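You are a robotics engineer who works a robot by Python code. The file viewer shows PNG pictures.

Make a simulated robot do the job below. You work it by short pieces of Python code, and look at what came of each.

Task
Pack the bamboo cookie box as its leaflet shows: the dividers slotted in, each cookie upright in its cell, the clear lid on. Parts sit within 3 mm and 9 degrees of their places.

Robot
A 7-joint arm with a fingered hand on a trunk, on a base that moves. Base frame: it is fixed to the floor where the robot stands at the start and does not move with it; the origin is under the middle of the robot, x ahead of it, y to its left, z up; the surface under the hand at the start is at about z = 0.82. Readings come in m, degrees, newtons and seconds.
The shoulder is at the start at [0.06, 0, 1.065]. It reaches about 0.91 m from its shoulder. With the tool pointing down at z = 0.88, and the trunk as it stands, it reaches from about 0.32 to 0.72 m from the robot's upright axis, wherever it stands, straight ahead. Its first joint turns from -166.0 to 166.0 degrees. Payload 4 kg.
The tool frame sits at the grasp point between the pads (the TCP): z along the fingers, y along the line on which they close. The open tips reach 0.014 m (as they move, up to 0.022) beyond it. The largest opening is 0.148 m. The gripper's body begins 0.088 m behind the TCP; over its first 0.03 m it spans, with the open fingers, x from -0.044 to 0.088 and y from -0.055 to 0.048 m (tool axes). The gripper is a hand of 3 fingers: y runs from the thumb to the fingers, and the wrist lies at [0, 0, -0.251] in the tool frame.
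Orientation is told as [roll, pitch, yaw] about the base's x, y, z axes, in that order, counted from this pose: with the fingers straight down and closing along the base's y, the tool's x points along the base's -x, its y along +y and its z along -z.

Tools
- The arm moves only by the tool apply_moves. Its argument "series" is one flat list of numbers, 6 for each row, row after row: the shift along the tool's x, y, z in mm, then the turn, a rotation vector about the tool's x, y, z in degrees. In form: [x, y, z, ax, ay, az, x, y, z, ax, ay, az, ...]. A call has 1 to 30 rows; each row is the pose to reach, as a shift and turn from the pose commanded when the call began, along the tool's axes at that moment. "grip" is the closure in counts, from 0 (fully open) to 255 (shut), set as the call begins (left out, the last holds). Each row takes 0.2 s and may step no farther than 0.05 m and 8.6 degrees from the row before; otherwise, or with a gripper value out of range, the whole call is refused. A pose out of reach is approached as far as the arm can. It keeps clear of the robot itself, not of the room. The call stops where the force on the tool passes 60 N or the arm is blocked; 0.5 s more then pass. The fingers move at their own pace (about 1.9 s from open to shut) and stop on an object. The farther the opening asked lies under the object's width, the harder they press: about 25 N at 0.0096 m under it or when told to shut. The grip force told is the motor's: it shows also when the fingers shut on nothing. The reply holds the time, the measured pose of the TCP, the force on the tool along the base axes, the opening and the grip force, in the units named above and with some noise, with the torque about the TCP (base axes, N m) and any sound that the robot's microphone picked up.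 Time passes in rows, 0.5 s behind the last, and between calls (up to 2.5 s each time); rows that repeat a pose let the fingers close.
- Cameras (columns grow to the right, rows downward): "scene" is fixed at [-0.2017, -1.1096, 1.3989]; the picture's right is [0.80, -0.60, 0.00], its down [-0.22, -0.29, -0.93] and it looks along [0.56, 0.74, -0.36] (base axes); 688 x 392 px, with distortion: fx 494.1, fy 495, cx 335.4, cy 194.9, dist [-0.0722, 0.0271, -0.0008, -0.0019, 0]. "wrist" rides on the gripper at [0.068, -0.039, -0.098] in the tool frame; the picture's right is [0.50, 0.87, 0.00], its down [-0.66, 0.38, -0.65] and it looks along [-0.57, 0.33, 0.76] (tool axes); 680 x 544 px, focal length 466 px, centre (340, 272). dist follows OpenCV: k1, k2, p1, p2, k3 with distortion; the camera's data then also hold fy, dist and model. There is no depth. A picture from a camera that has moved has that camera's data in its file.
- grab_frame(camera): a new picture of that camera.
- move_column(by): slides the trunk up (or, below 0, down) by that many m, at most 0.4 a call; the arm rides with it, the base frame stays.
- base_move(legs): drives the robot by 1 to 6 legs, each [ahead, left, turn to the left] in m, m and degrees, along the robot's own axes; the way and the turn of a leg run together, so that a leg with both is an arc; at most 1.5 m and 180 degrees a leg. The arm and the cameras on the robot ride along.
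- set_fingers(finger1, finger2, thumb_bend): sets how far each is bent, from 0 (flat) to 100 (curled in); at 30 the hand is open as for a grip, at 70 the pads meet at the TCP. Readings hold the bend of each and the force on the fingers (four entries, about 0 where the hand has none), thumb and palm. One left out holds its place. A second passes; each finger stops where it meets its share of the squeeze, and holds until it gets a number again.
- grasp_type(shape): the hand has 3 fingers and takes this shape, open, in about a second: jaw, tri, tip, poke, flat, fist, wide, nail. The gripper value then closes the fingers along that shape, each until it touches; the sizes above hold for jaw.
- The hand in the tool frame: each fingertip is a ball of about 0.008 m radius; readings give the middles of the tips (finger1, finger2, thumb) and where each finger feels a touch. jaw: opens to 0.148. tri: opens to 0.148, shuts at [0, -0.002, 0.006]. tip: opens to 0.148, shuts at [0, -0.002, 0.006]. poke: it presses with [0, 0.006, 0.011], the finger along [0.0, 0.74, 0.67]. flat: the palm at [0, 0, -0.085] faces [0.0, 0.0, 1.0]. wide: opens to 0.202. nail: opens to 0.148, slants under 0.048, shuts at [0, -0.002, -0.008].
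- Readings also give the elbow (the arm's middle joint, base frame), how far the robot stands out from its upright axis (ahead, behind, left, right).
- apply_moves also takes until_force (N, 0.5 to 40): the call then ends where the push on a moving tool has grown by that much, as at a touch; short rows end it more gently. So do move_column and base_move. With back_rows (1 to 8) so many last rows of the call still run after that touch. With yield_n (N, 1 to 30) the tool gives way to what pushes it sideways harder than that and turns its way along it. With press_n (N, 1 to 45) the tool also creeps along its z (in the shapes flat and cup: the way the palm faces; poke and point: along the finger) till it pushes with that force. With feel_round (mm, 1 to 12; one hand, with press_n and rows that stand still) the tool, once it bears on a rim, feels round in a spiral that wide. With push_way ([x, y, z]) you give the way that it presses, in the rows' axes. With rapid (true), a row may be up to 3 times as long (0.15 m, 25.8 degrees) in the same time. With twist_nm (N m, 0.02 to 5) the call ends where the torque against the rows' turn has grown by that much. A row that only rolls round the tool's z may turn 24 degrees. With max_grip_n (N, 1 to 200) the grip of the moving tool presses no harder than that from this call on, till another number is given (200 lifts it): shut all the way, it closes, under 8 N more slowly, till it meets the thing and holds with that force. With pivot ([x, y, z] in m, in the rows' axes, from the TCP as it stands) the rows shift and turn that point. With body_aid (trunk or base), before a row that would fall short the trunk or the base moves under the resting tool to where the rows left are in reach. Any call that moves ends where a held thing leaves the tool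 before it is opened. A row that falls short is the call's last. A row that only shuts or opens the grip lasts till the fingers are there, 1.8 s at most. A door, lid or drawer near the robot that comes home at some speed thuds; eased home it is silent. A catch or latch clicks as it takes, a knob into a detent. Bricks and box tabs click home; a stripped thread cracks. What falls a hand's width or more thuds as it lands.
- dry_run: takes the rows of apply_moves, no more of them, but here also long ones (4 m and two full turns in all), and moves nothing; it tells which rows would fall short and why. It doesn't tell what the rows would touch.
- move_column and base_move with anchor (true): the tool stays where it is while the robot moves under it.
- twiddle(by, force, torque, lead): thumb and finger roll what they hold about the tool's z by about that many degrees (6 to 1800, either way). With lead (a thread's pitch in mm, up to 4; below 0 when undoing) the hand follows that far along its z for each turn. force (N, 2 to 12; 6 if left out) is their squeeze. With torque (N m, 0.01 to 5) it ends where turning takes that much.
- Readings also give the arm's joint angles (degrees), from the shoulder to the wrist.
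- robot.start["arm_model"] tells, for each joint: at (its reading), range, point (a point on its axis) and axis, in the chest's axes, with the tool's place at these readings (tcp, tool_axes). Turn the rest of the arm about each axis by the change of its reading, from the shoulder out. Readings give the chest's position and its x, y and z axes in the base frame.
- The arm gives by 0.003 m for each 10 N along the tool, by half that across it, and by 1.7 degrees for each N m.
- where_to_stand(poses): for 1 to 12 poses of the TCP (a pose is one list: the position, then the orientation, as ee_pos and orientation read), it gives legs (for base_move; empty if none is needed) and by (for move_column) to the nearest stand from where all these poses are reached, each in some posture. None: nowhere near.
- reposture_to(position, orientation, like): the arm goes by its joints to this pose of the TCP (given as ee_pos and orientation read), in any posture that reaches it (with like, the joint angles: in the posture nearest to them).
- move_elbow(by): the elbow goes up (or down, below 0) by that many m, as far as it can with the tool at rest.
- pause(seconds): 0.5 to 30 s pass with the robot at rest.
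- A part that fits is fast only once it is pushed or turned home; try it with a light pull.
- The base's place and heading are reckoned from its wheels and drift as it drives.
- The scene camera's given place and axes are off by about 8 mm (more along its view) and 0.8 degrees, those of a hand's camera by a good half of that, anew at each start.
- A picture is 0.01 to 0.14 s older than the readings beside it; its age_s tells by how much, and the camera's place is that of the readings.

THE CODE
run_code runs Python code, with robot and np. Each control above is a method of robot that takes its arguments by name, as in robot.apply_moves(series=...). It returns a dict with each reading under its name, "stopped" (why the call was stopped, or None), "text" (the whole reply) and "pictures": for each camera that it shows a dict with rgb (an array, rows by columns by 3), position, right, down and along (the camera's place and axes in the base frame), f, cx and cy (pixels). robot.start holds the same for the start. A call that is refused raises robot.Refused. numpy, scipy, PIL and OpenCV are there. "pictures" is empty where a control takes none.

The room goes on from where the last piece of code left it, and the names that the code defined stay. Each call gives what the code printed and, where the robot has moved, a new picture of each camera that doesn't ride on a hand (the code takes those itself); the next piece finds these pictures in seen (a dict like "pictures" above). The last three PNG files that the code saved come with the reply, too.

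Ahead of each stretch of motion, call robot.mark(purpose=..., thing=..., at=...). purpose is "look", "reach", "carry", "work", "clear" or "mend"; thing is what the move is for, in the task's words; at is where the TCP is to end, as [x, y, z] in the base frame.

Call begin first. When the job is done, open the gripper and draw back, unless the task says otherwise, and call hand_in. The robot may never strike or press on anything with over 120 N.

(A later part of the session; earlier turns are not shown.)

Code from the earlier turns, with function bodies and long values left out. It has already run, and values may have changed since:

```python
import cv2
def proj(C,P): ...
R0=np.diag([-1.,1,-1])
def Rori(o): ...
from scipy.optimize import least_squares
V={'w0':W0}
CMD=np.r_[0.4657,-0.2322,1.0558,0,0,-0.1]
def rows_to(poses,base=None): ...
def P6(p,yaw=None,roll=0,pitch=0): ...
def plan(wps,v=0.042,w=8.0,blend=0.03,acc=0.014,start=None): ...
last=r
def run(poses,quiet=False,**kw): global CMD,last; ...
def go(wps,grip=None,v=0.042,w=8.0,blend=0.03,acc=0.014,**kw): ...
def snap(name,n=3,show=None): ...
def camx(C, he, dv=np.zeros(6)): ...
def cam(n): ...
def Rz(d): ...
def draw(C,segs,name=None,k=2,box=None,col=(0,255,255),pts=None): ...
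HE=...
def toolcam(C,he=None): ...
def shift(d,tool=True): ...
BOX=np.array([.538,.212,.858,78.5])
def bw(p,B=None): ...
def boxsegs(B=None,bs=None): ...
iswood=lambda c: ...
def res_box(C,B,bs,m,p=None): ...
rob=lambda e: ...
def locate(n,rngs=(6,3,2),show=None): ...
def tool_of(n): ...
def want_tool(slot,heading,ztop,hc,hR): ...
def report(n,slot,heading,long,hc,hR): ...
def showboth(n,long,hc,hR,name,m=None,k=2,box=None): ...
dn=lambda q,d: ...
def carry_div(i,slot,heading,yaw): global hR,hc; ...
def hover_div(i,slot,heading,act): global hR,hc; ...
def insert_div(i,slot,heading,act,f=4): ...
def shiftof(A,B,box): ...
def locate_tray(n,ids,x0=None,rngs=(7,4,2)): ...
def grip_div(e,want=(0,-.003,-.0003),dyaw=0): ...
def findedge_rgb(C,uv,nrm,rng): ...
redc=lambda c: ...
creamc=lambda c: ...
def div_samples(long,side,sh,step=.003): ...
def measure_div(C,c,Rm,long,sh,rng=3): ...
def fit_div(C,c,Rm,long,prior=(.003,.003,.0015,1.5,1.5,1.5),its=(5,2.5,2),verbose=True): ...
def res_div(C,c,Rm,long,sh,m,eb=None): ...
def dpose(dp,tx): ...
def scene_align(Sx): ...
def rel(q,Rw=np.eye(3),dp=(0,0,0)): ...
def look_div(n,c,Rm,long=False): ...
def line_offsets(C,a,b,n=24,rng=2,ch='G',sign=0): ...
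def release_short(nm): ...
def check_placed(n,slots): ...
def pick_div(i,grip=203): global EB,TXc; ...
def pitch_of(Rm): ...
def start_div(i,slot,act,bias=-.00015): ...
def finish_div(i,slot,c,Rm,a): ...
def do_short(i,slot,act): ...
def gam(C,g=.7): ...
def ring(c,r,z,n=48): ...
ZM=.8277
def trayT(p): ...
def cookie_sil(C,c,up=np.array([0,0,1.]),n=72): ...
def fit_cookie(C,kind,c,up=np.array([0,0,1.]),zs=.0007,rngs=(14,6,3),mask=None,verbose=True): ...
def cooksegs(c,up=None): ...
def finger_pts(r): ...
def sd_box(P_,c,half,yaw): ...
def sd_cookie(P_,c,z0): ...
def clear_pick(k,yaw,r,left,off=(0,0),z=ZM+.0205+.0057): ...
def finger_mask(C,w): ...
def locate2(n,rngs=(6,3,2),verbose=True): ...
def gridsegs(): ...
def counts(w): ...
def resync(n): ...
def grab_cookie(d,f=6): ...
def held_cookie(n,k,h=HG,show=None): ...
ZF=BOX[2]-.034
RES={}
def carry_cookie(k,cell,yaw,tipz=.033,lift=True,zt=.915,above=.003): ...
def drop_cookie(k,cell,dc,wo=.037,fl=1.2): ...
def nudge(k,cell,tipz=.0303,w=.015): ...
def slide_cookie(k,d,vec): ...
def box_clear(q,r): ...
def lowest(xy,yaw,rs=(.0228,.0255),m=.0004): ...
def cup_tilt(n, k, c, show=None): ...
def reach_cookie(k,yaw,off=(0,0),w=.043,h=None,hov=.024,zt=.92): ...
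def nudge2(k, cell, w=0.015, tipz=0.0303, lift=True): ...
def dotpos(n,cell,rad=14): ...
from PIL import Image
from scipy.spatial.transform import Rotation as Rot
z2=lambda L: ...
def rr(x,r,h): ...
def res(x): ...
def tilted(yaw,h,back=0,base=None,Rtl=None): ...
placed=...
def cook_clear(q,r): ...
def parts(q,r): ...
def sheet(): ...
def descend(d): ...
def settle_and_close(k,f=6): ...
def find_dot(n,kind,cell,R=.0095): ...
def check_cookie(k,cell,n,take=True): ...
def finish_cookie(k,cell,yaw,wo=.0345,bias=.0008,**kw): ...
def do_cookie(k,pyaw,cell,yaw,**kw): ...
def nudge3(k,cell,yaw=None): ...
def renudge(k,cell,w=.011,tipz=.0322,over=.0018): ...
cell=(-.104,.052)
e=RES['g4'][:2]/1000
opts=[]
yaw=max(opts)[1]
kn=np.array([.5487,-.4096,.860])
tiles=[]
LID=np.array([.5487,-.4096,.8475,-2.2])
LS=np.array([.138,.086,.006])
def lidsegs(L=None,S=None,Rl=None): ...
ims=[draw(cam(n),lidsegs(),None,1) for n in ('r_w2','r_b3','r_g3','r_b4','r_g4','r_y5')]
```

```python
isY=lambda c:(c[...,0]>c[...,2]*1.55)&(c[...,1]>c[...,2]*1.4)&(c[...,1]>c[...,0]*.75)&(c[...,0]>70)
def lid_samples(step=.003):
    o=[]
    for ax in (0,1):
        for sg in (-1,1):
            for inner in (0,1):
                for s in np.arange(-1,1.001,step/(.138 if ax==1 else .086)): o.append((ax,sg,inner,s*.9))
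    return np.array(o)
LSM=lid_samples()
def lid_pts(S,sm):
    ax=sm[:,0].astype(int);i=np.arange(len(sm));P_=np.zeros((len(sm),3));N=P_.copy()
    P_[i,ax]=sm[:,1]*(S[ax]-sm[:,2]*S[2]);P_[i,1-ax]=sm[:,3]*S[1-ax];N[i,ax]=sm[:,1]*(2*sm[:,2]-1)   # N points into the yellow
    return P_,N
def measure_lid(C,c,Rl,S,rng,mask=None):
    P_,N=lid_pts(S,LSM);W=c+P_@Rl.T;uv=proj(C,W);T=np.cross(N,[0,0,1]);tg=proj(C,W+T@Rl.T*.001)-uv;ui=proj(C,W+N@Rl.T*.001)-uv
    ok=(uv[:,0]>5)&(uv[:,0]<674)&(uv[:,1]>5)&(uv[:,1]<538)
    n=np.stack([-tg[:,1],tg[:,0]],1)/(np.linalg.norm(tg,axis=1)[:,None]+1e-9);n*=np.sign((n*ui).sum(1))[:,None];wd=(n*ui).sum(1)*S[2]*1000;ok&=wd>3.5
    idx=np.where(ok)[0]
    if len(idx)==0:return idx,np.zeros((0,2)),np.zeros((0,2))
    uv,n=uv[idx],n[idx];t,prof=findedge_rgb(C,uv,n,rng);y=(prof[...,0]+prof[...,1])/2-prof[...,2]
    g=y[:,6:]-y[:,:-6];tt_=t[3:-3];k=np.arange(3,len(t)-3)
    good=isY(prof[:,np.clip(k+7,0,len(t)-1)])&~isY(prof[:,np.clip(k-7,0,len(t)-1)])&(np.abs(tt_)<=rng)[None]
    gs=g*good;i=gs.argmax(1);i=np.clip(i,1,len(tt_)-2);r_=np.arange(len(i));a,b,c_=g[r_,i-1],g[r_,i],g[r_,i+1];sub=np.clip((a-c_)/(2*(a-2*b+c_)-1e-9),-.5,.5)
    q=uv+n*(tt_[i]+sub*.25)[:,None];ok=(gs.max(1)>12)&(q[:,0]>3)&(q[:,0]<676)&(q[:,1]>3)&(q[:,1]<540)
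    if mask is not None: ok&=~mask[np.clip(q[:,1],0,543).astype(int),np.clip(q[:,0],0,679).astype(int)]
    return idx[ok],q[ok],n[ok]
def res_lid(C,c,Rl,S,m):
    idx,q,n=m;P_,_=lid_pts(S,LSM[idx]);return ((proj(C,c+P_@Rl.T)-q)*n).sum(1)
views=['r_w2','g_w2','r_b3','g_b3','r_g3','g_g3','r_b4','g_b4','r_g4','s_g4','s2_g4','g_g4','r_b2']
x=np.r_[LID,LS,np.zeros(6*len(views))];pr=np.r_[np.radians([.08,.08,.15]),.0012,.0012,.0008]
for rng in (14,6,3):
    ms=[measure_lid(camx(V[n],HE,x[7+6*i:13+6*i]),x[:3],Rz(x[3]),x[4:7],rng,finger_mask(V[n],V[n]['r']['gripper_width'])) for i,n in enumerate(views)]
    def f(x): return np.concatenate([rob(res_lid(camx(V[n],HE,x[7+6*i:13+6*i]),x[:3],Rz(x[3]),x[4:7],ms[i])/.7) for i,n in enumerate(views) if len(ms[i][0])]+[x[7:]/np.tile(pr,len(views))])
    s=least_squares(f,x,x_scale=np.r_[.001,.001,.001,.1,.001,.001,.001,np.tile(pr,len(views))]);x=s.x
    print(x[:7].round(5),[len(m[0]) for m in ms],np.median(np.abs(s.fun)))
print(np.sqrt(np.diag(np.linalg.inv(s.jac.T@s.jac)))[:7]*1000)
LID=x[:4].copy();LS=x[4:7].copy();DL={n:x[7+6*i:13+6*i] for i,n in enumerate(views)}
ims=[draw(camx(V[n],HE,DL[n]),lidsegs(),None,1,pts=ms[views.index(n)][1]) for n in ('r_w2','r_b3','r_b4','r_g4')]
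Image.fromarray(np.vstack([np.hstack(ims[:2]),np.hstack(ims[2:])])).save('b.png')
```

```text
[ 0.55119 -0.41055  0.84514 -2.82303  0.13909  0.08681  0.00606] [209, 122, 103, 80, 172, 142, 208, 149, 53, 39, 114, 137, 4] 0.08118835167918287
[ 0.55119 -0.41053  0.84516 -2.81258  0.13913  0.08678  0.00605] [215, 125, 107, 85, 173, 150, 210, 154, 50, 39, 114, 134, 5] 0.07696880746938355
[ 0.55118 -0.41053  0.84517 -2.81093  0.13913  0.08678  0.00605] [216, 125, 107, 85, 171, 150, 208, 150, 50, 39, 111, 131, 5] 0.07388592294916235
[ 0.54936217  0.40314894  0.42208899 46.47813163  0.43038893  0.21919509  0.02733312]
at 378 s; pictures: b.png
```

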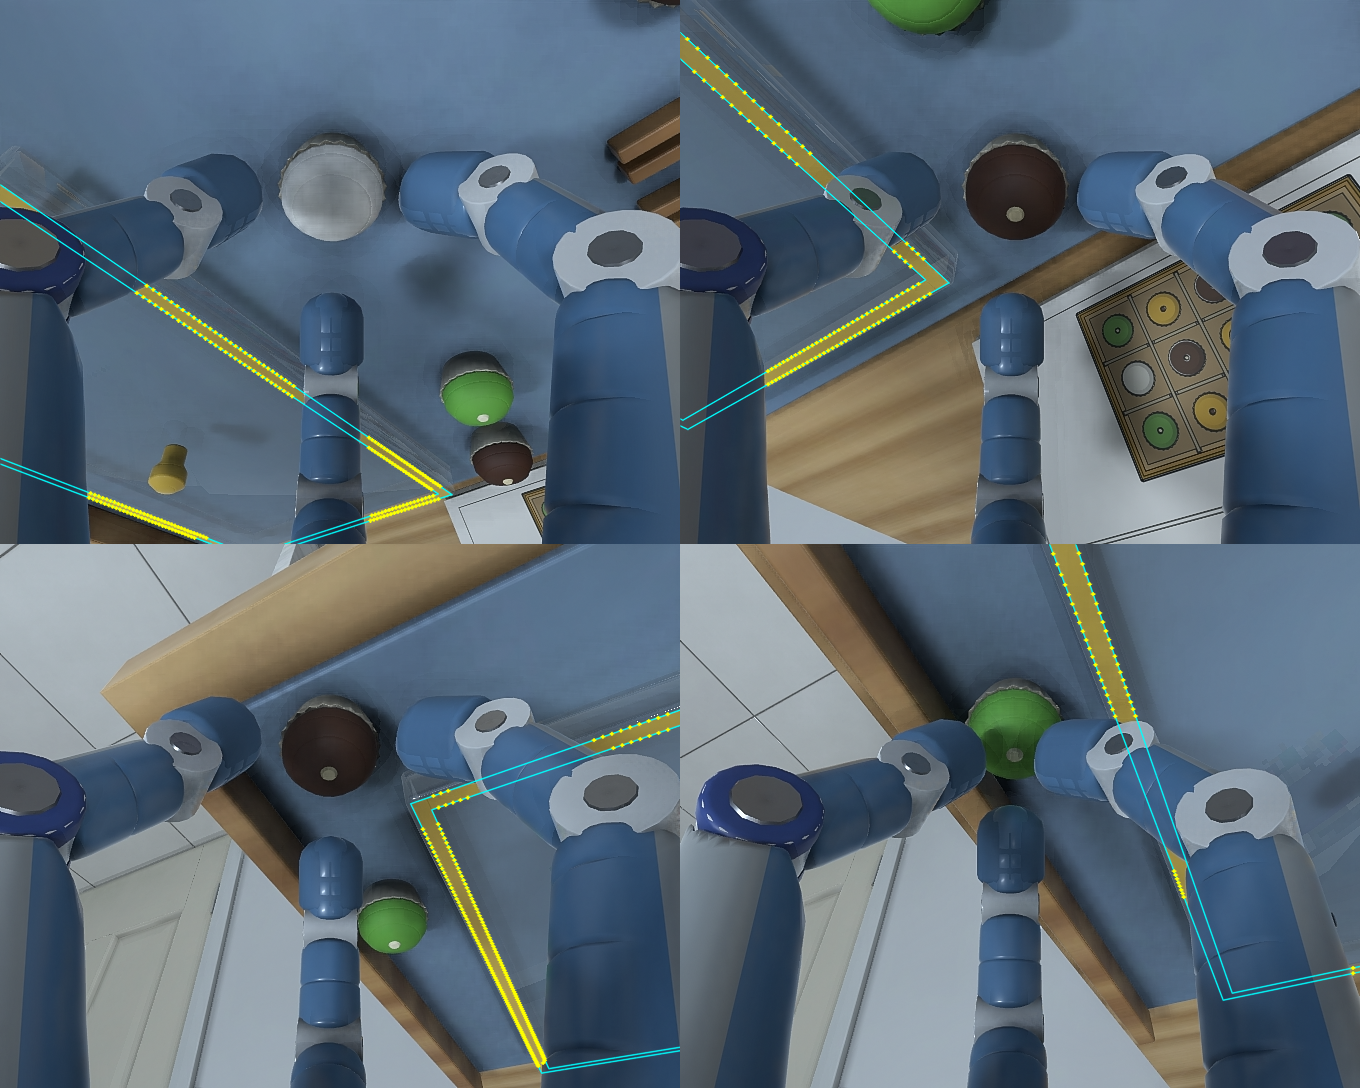

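```python
def enh(C,box,k):
    u0,v0,u1,v1=box;D=dict(C);im=C['rgb'].astype(float);p=im[v0:v1,u0:u1];lo,hi=np.percentile(p,3),np.percentile(p,92);D['rgb']=np.clip((im-lo)/(hi-lo)*220+15,0,255).astype(np.uint8);return D
def rectsegs(hx,hy,z):
    p=[np.r_[LID[:2],z]+Rz(LID[3])@np.array([a*hx,b*hy,0]) for a,b in((1,1),(-1,1),(-1,-1),(1,-1))];return list(zip(p,p[1:]+p[:1]))
for n,box,f in (('g_b3',None,'a.png'),('r_b4',(385,205,465,285),'b.png'),('r_g4',(330,0,450,120),'c.png')):
    C=camx(V[n],HE,DL[n])
    if box is None:
        u=proj(C,(LID[:3]+Rz(LID[3])@[.139,.087,-.008])[None])[0].astype(int);box=(u[0]-55,u[1]-45,u[0]+25,u[1]+35)
    k=int(800/(box[2]-box[0]));D=enh(C,box,k)
    a=draw(D,[],None,k,box);b=draw(D,rectsegs(.1405,.0885,ZM+.0003)+rectsegs(.1375,.0855,ZM+.0003)+rectsegs(.1405,.0885,LID[2]-.0005),None,k,box)
    Image.fromarray(np.hstack([a,b])).save(f)
```

```text
at 378 s; pictures: a.png, b.png, c.png
```

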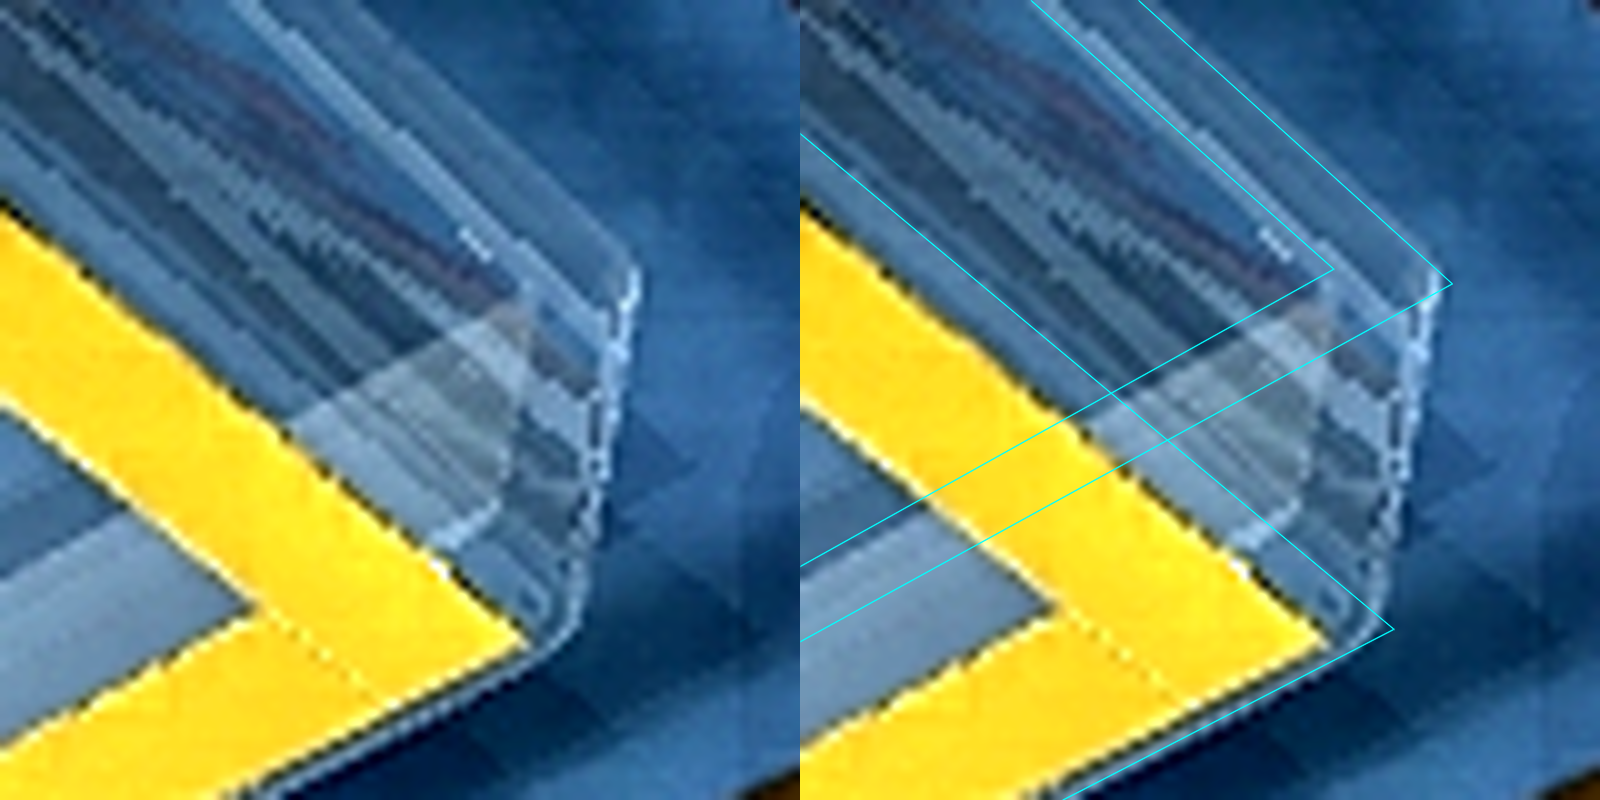

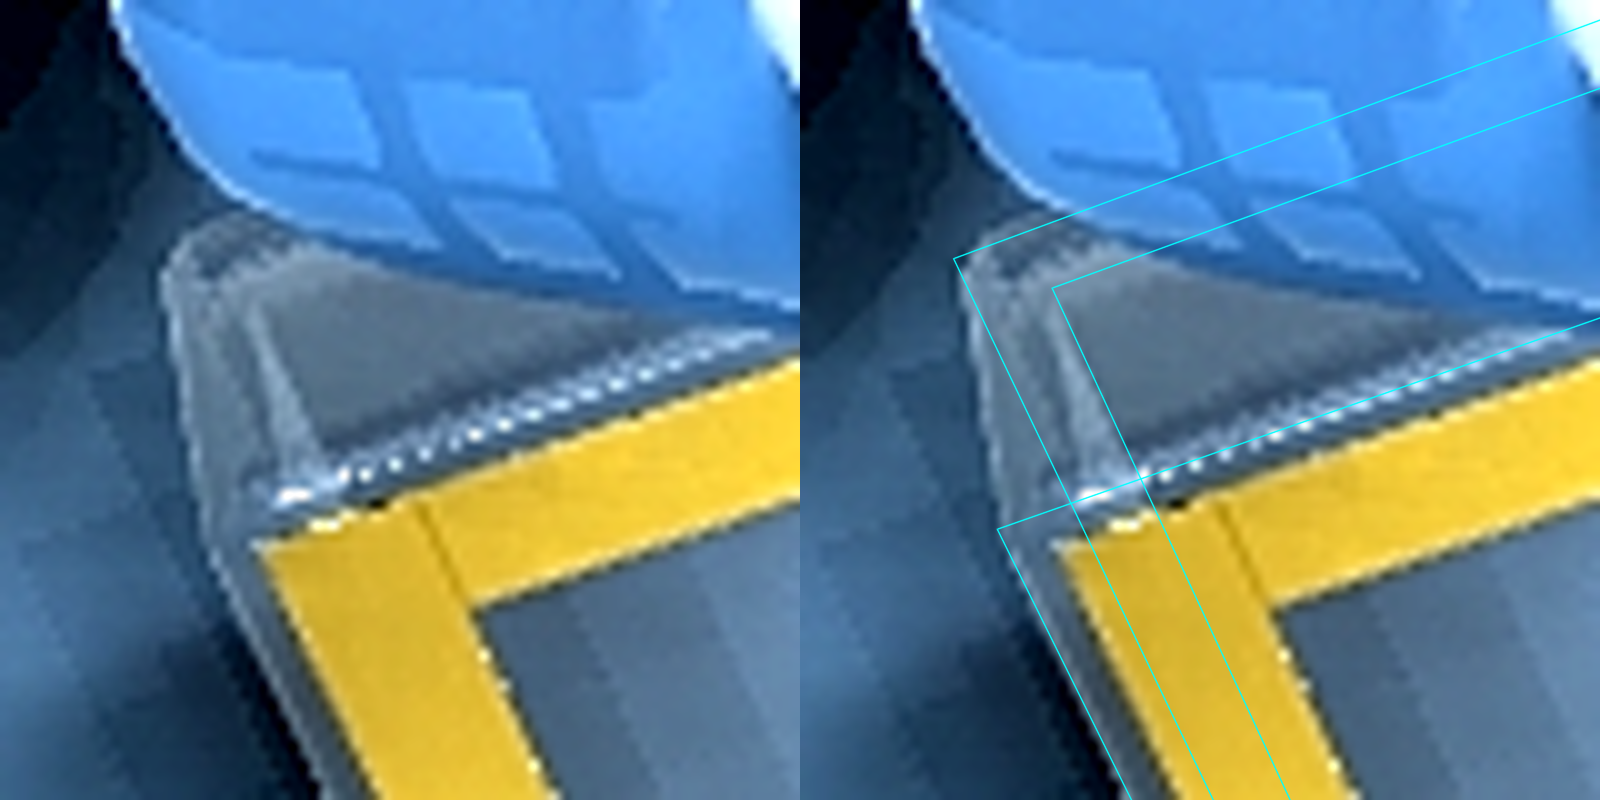

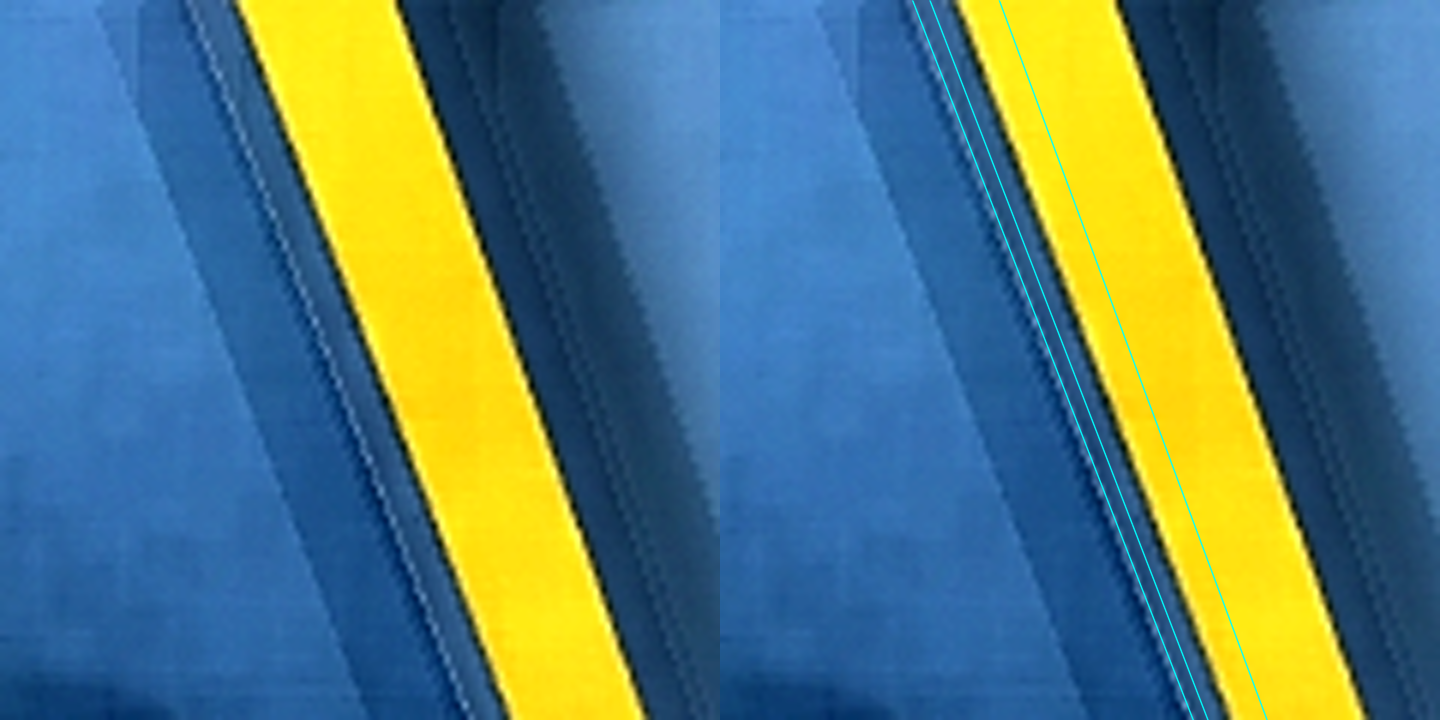

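```python
Ct=toolcam(V['r_b4']);mk=finger_mask(V['r_b4'],.018)
for py in range(-140,-40,10):
    Rt=Rori([0,0,py]);Rl=Rt.T@Rz(LID[3]);c=np.array([0,0,.0155]);P_,N=lid_pts(LS,LSM);uv=proj(Ct,c+P_@Rl.T)
    ok=(uv[:,0]>5)&(uv[:,0]<674)&(uv[:,1]>5)&(uv[:,1]<538);ok[ok]=~mk[uv[ok,1].astype(int),uv[ok,0].astype(int)]
    T=np.cross(N,[0,0,1]);tg=proj(Ct,c+(P_+T*.001)@Rl.T)-uv;n=np.stack([-tg[:,1],tg[:,0]],1)/(np.linalg.norm(tg,axis=1)[:,None]+1e-9)
    J=[]
    for j in range(6):
        d=np.zeros(6);d[j]=1e-4;J.append(((proj(Ct,c+d[3:]+P_@(Rl@Rot.from_rotvec(d[:3]).as_matrix()).T)-uv)*n).sum(1)[ok]/1e-4)
    J=np.array(J).T/(.3*4);H=J.T@J+np.diag(1/np.r_[.05,.05,.05,.0003,.0003,.0003]**2);sd=np.sqrt(np.diag(np.linalg.inv(H)))
    print(py,round(py+81.2),[int((ok&(LSM[:,0]==a)&(LSM[:,1]==b)).sum()) for a in(0,1) for b in(-1,1)],np.degrees(sd[:3]).round(2))
C=camx(V['r_w2'],HE,DL['r_w2']);kc=LID[:3]
segs=ring(kc,.0055,kc[2])+ring(kc,.0055,kc[2]+.011)+ring(kc,.009,kc[2]+.012)+ring(kc,.009,kc[2]+.018)+ring(kc,.004,kc[2]+.0215)
draw(C,segs,'a.png',12,(135,430,205,505))
```

```text
-140 -59 [0, 0, 109, 0] [0.25 1.39 1.93]
-130 -49 [0, 0, 101, 0] [0.25 1.45 2.05]
-120 -39 [0, 4, 95, 0] [0.24 0.11 0.17]
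-110 -29 [0, 5, 98, 0] [0.24 0.13 0.2 ]
-100 -19 [0, 9, 101, 1] [0.16 0.11 0.16]
-90 -9 [0, 28, 87, 11] [0.14 0.09 0.12]
-80 1 [0, 46, 73, 22] [0.13 0.08 0.11]
-70 11 [0, 62, 65, 40] [0.12 0.07 0.09]
-60 21 [0, 57, 86, 97] [0.14 0.06 0.04]
-50 31 [0, 66, 86, 58] [0.1  0.06 0.06]
at 378 s; pictures: a.png
```

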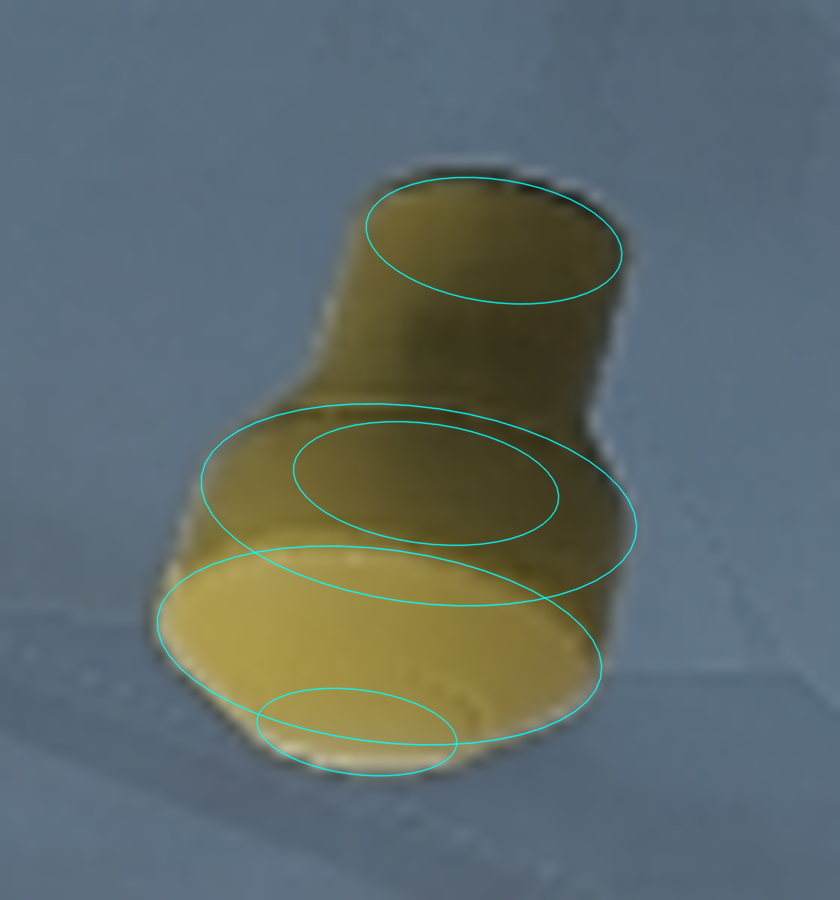

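```python
PY=-60.;TURN=BOX[3]-LID[3]
Gp=P6([LID[0],LID[1],LID[2]+.009+.0057],PY)
r=robot.dry_run(series=rows_to([P6([LID[0],LID[1],.92],PY),Gp,P6([LID[0],LID[1],.92],PY),P6([.545,-.1,.92],PY+TURN/2),P6([BOX[0],BOX[1],.92],PY+TURN),P6([BOX[0],BOX[1],.874],PY+TURN)]));print(r['text'])
if 'every row is in reach' in r['text']:
    robot.mark(purpose='reach',thing='clear lid',at=[float(x) for x in Gp[:3]])
    a=CMD.copy();a[2]=.918;a[:2]+=(Gp[:2]-a[:2])*.08;b=Gp.copy();b[2]=.918;b[:2]+=(a[:2]-b[:2])*.04
    go([a,b,Gp+[0,0,.025,0,0,0]],grip=counts(.034),blend=[.04,.035],max_grip_n=15)
    snap('r_lid',3);C=cam('r_lid')
    def knobsegs(kc,Rl=np.eye(3)):
        o=[]
        for r_,h in ((.0058,0),(.009,.0125),(.009,.0175),(.004,.021)): o+=[(kc+Rl@a,kc+Rl@b) for a,b in ring(np.zeros(3),r_,h,24)]
        return o
    draw(C,lidsegs()+knobsegs(LID[:3]),'a.png',2)
```

```text
every row is in reach
fingertips at the last pose, as now bent (base frame): [[0.526, 0.215, 0.868], [0.548, 0.223, 0.868], [0.544, 0.2, 0.868]]
t 381.8 stop None ee [0.5502, -0.41, 0.8867] [0.3, -0.1, -60.0] F [0.1, 0.5, -0.8] M [0.0, -0.01, 0.03] w 0.0327 ff 0.2 [0.1, 0.0, 0.1, 0.1, 0.0, 0.0] {}
r_lid tool [ 0.5485 -0.4094  0.886 ] [  0.16  -0.21 -60.22] cmd [  0.5512  -0.4105   0.8849   0.       0.     -60.    ]
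at 382 s; pictures: scene, a.png
```

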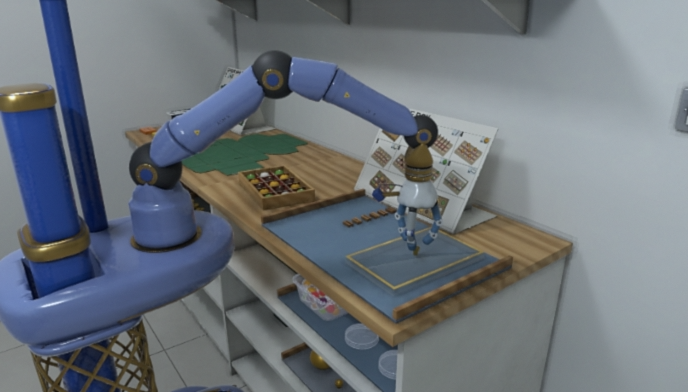

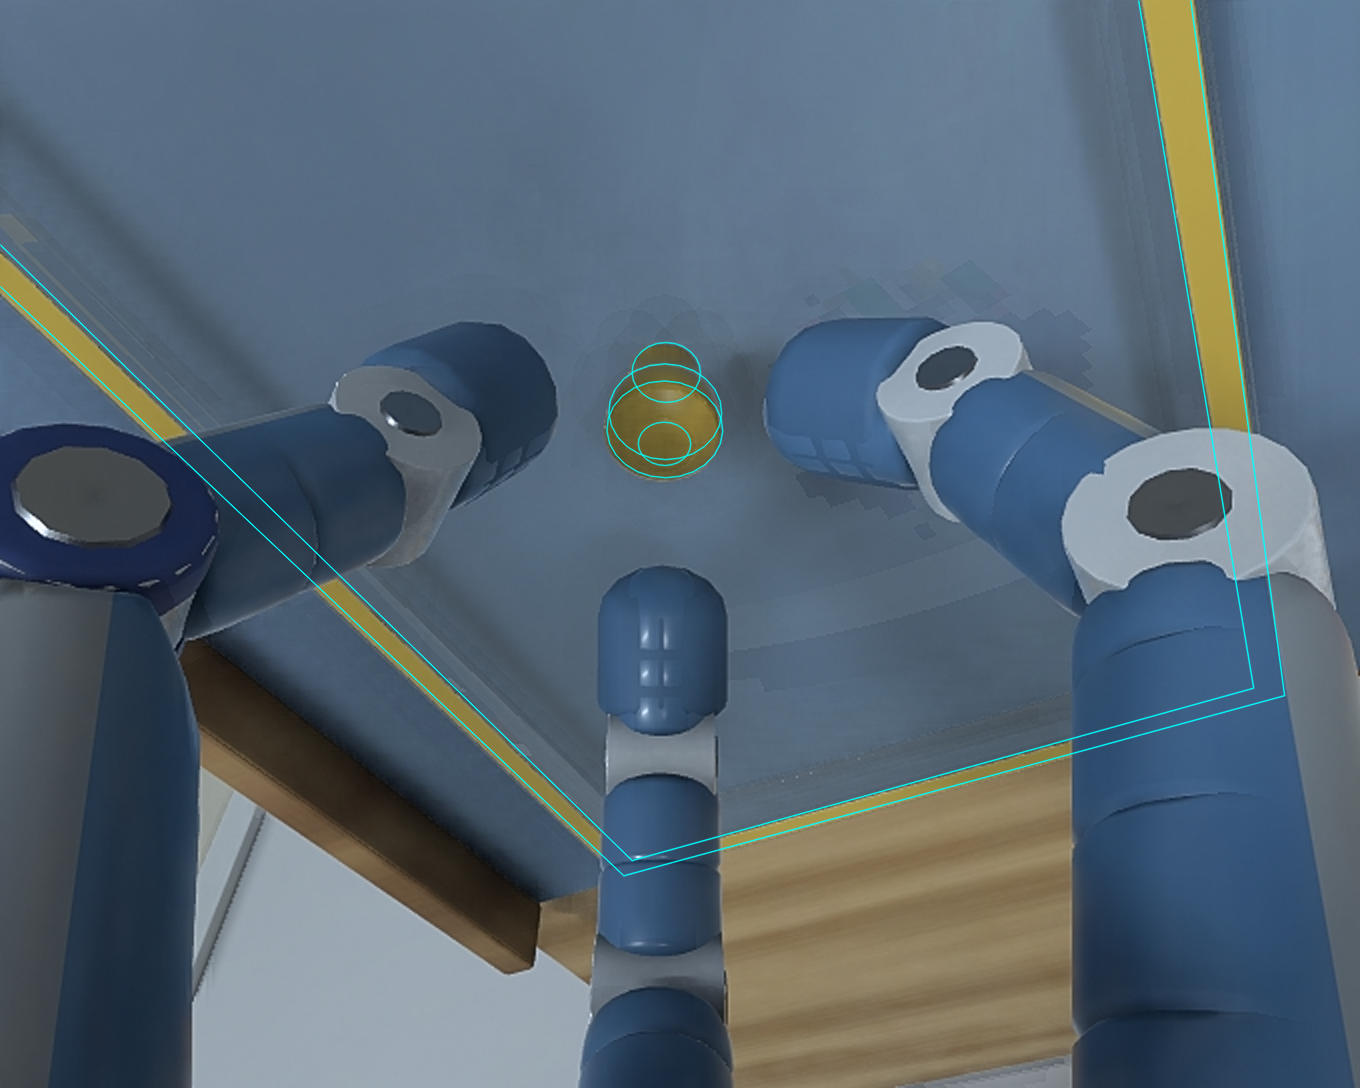

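```python
def lid_in_tool(n,c0,R0_,rngs=(10,5,2.5),show=None):
    Ct=toolcam(V[n]);mk=finger_mask(V[n],V[n]['r']['gripper_width']);x=np.zeros(6);pr=np.r_[[.05]*3,[.004]*3]
    Rx=lambda x:R0_@Rot.from_rotvec(x[:3]).as_matrix()
    for rng in rngs:
        m=measure_lid(Ct,c0+x[3:],Rx(x),LS,rng,mk)
        s=least_squares(lambda x:np.r_[rob(res_lid(Ct,c0+x[3:],Rx(x),LS,m)/.4),x/pr],x,x_scale=np.r_[[.01]*3,[.001]*3]);x=s.x
    sd=np.sqrt(np.diag(np.linalg.inv(s.jac.T@s.jac)));c=c0+x[3:];Rl=Rx(x)
    print('lid in tool',(c*1000).round(2),'rot',np.degrees(x[:3]).round(2),'n',len(m[0]),'med',np.median(np.abs(res_lid(Ct,c,Rl,LS,m))).round(2),'sd',np.r_[np.degrees(sd[:3]),sd[3:]*1000].round(2))
    if show:draw(Ct,lidsegs(np.r_[c,0],None,Rl)+knobsegs(c,Rl),show,2,pts=m[1])
    return c,Rl
p,Rt=tool_of('r_lid');c,Rl=lid_in_tool('r_lid',Rt.T@(LID[:3]-p),Rt.T@Rz(LID[3]))
print('world',p+Rt@c,Rot.from_matrix(Rt@Rl).as_euler('xyz',degrees=True))
q=shift([c[0],c[1],c[2]-.0095-.0057]);q1=CMD.copy();q1[:2]+=(q[:2]-q1[:2])*.7;q1[2]-=.003
run([q1,q+[0,0,.014,0,0,0],q+[0,0,.006,0,0,0],q+[0,0,.0015,0,0,0],q])
snap('g_lid',3);c,Rl=lid_in_tool('g_lid',np.array([0,0,.0152]),Rl,show='a.png')
```

```text
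lid in tool [-1.51  0.57 39.62] rot [ 0.04 -0.02  0.  ] n 214 med 0.06 sd [0.07 0.04 0.03 0.07 0.15 0.05]
world [ 0.5499426  -0.41051499  0.84634266] [ 0.04274496 -0.01973961 -2.80774762]
t 383.0 stop None ee [0.5487, -0.4108, 0.8625] [0.3, -0.1, -60.0] F [-0.1, -0.1, 0.1] M [0.01, 0.01, -0.01] w 0.0327 ff 0.1 [0.0, 0.0, 0.0, 0.1, 0.0, 0.0] {}
g_lid tool [ 0.5501 -0.4113  0.8629] [  0.04  -0.27 -60.2 ] cmd [  0.5524  -0.4116   0.8605   0.       0.     -60.    ]
lid in tool [ 0.23  0.96 15.85] rot [-0.01 -0.05  0.01] n 204 med 0.05 sd [0.06 0.03 0.02 0.07 0.12 0.05]
at 383 s; pictures: scene, a.png
```

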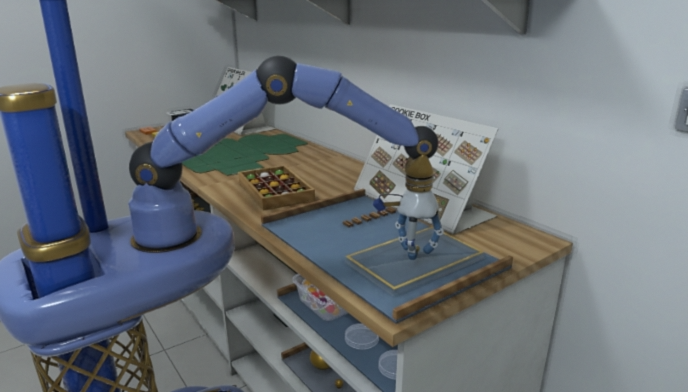

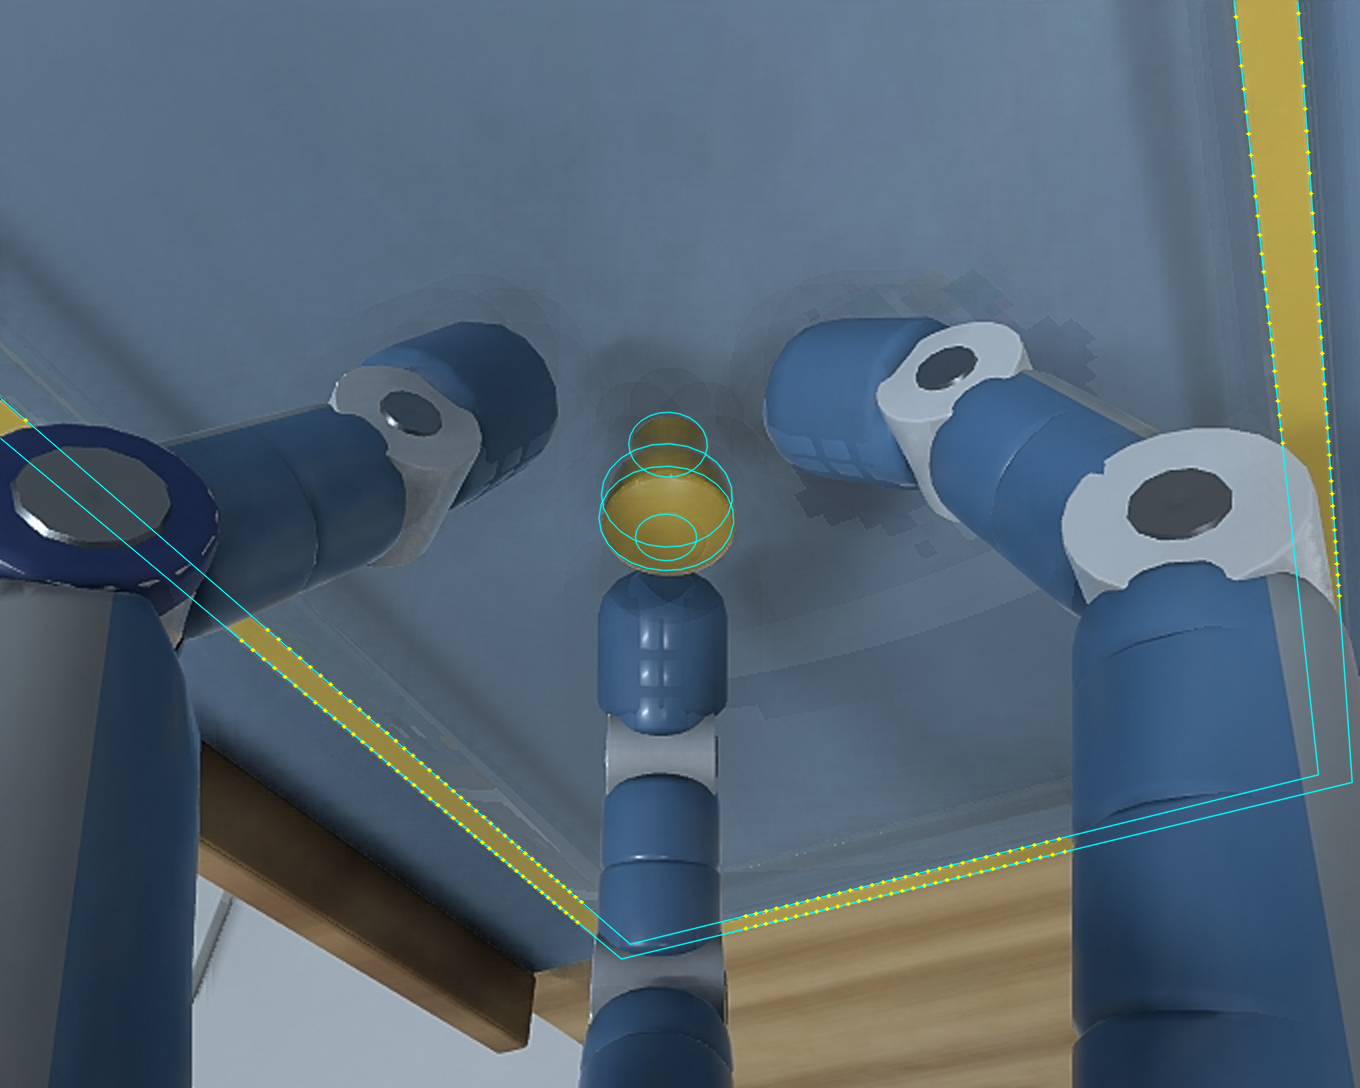

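```python
q=shift([c[0],c[1],.0003])
run([q]*4,grip=255,max_grip_n=16);print(last['fingertips'])
snap('h_lid',3);c,Rl=lid_in_tool('h_lid',c*[0,0,1],Rl,show='a.png');p,Rt=tool_of('h_lid');print('world',p+Rt@c,Rot.from_matrix(Rt@Rl).as_euler('xyz',degrees=True))
```

```text
t 384.3 stop None ee [0.5506, -0.4104, 0.8632] [0.3, -0.1, -60.0] F [-0.3, 0.3, -1.0] M [-0.01, -0.01, -0.01] w 0.0118 ff 11.4 [5.5, 5.5, 0.1, 0.0, 5.8, 0.0] {'touch': [[0.009, 0.0065, 0.0054], [-0.0086, 0.0045, 0.0048], [0.0006, -0.0065, 0.0051]]}
[[0.0136, 0.0089, 0.0066], [-0.0125, 0.0073, 0.0065], [0.0005, -0.0122, 0.0066]]
h_lid tool [ 0.5512 -0.4114  0.8622] [  0.1   -0.17 -60.22] cmd [  0.5531  -0.4109   0.8602   0.       0.     -60.    ]
lid in tool [ 1.18  1.83 16.39] rot [-0.09  0.03 -0.13] n 232 med 0.04 sd [0.07 0.02 0.01 0.06 0.11 0.05]
world [ 0.55226215 -0.40951383  0.8457762 ] [-0.06482569  0.03126546 -2.92739914]
at 384 s; pictures: scene, a.png
```

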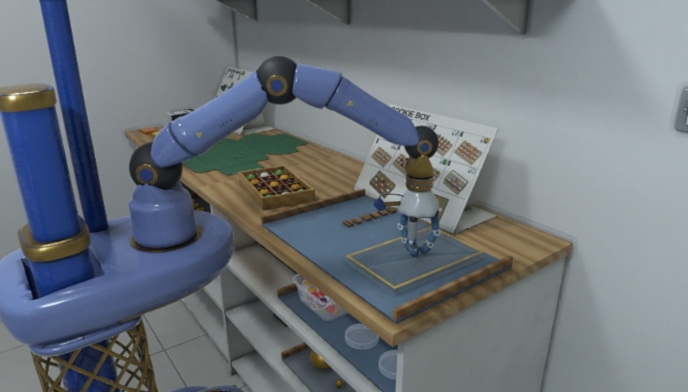

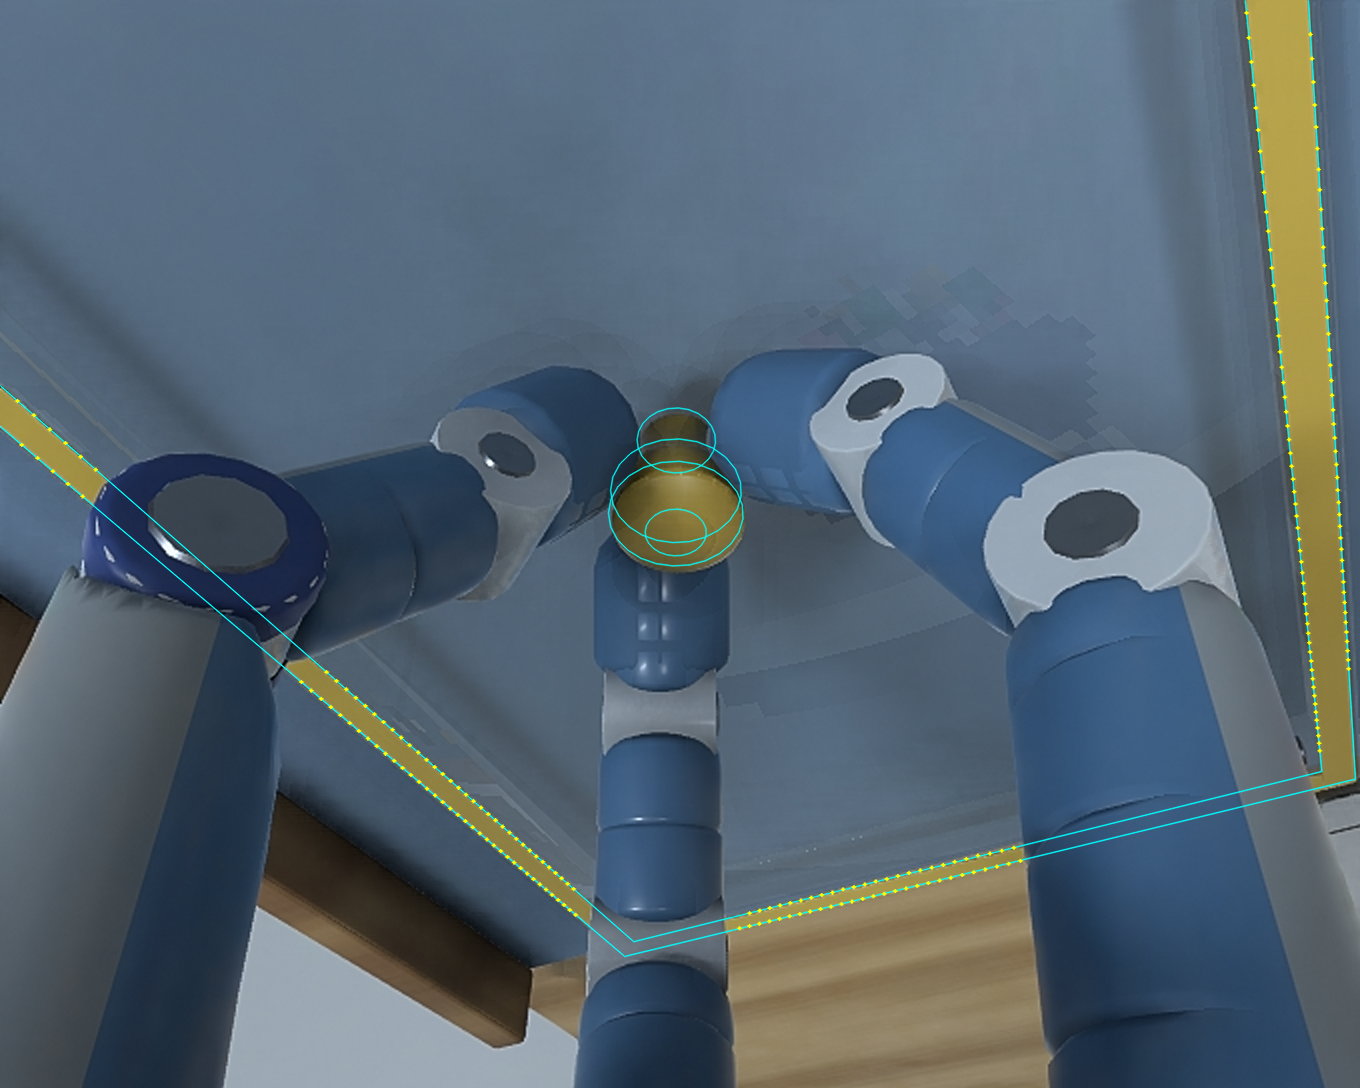

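```python
resync('h_lid')
LH=.0175
def tool_for(c,Rl,ztop,yawref,dxy=(0,0)):
    Rt=Rz(BOX[3])@Rl.T;p=np.r_[bw([*dxy,0])[:2],ztop]-Rt@c;e=Rot.from_matrix(Rt@R0.T).as_euler('xyz',degrees=True);e[2]+=360*np.round((yawref-e[2])/360);return np.r_[p,e]
Hh=tool_for(c,Rl,BOX[2]+LH+.012,21);Hh[3:5]=0;Gf=tool_for(c,Rl,BOX[2]+.003,21);print(Hh)
robot.mark(purpose='carry',thing='clear lid',at=[float(x) for x in Gf[:3]])
a=shift([0,0,.03],False);b=CMD.copy();b[2]=.925;b[:2]+=(Hh[:2]-b[:2])*.05;e=Hh.copy();e[2]=.925;e[:2]+=(b[:2]-e[:2])*.03
r=run(plan([a,b,e,Hh],v=.036,w=6,blend=[.01,.035,.03],acc=.006))
snap('c_lid',4);c,Rl=lid_in_tool('c_lid',c,Rl,show='a.png')
```

```text
[ 0.54008696  0.21086677  0.90450871  0.          0.         21.10838165]
t 389.6 stop None ee [0.5426, 0.2122, 0.9009] [-0.4, -0.1, 20.7] F [0.5, 0.2, -0.9] M [-0.02, -0.02, 0.01] w 0.0115 ff 16.1 [20.3, 19.8, 0.0, 0.1, 13.3, 0.0] {'touch': [[0.0108, 0.0054, 0.0056], [-0.0092, 0.0062, 0.0062], [-0.0003, -0.0045, 0.0025]]}
c_lid tool [0.5451 0.2114 0.9015] [-0.52 -0.2  20.47] cmd [ 0.5401  0.2109  0.9045  0.      0.     21.1084]
lid in tool [ 0.47  3.61 13.49] rot [-0.12 -0.14 -0.55] n 216 med 0.11 sd [0.07 0.02 0.01 0.06 0.12 0.05]
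at 390 s; pictures: scene, a.png
```

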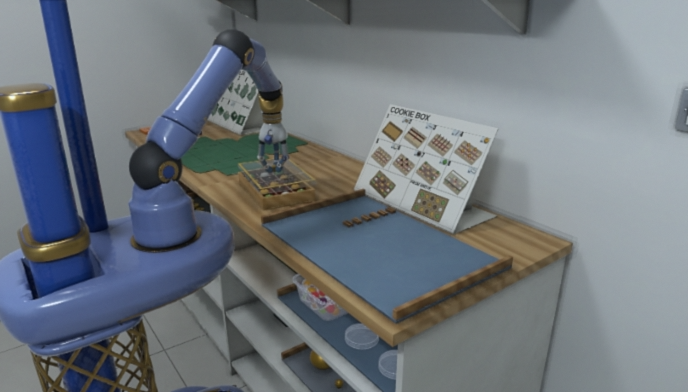

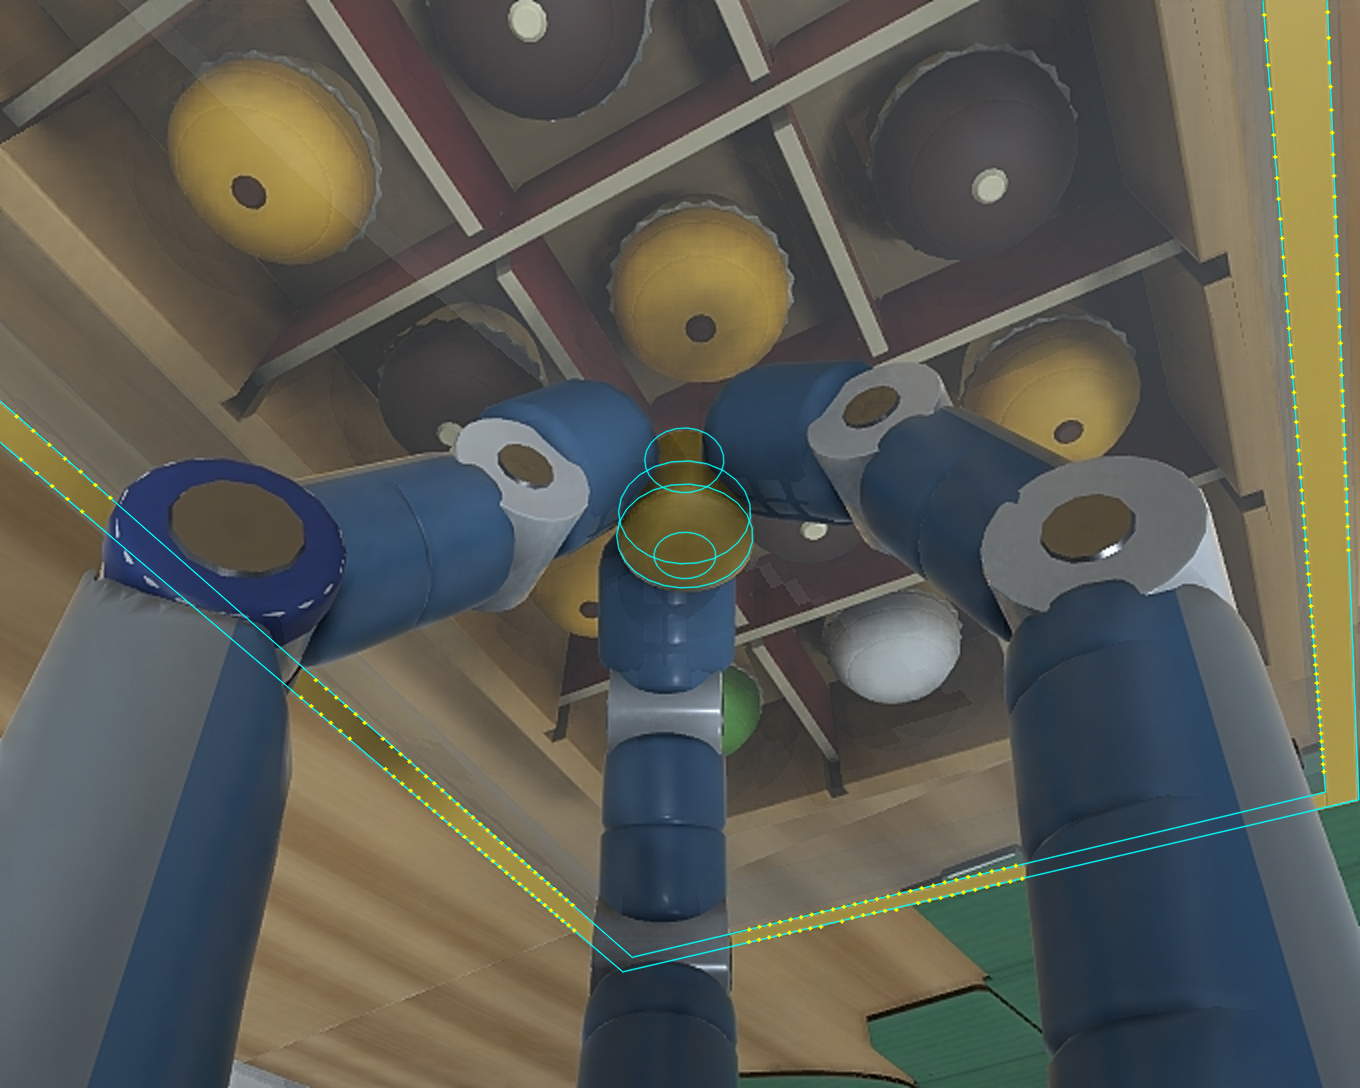

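```python
def lid_vs_box(n,c,Rl):
    p,Rt=tool_of(n);cw=p+Rt@c;Rw=Rt@Rl;e=Rz(BOX[3]).T@(cw-BOX[:3]);a=np.degrees(Rot.from_matrix(Rz(BOX[3]).T@Rw).as_rotvec())
    print('lid vs box mm',(e*1000).round(2),'deg',a.round(2));return cw,Rw
locate2('c_lid',rngs=(9,5,3,2));cw,Rw=lid_vs_box('c_lid',c,Rl)
draw(cam('c_lid'),boxsegs()+gridsegs(),'a.png',2)
for k,cell in placed.items():
    if k in ('y3','b2','y4','b4','y2'):
        ci,sc=find_dot('c_lid',k[0],cell,R=.005);print(k,(Rz(BOX[3]).T@(ci-bw([*cell,-.034]))*1000).round(1))
```

```text
locate c_lid 49 131 [-0.06  0.06  0.02] [-1.23 -0.53 -0.42]
lid vs box mm [ 2.52 -3.47 28.93] deg [-0.51  0.46 -1.17]
y2 [-0.6 -0.3  0. ]
y4 [1.  0.2 0. ]
y3 [-0.7 -0.3  0. ]
b2 [-0.5  0.2  0. ]
b4 [-0.2 -0.7  0. ]
at 390 s; pictures: a.png
```

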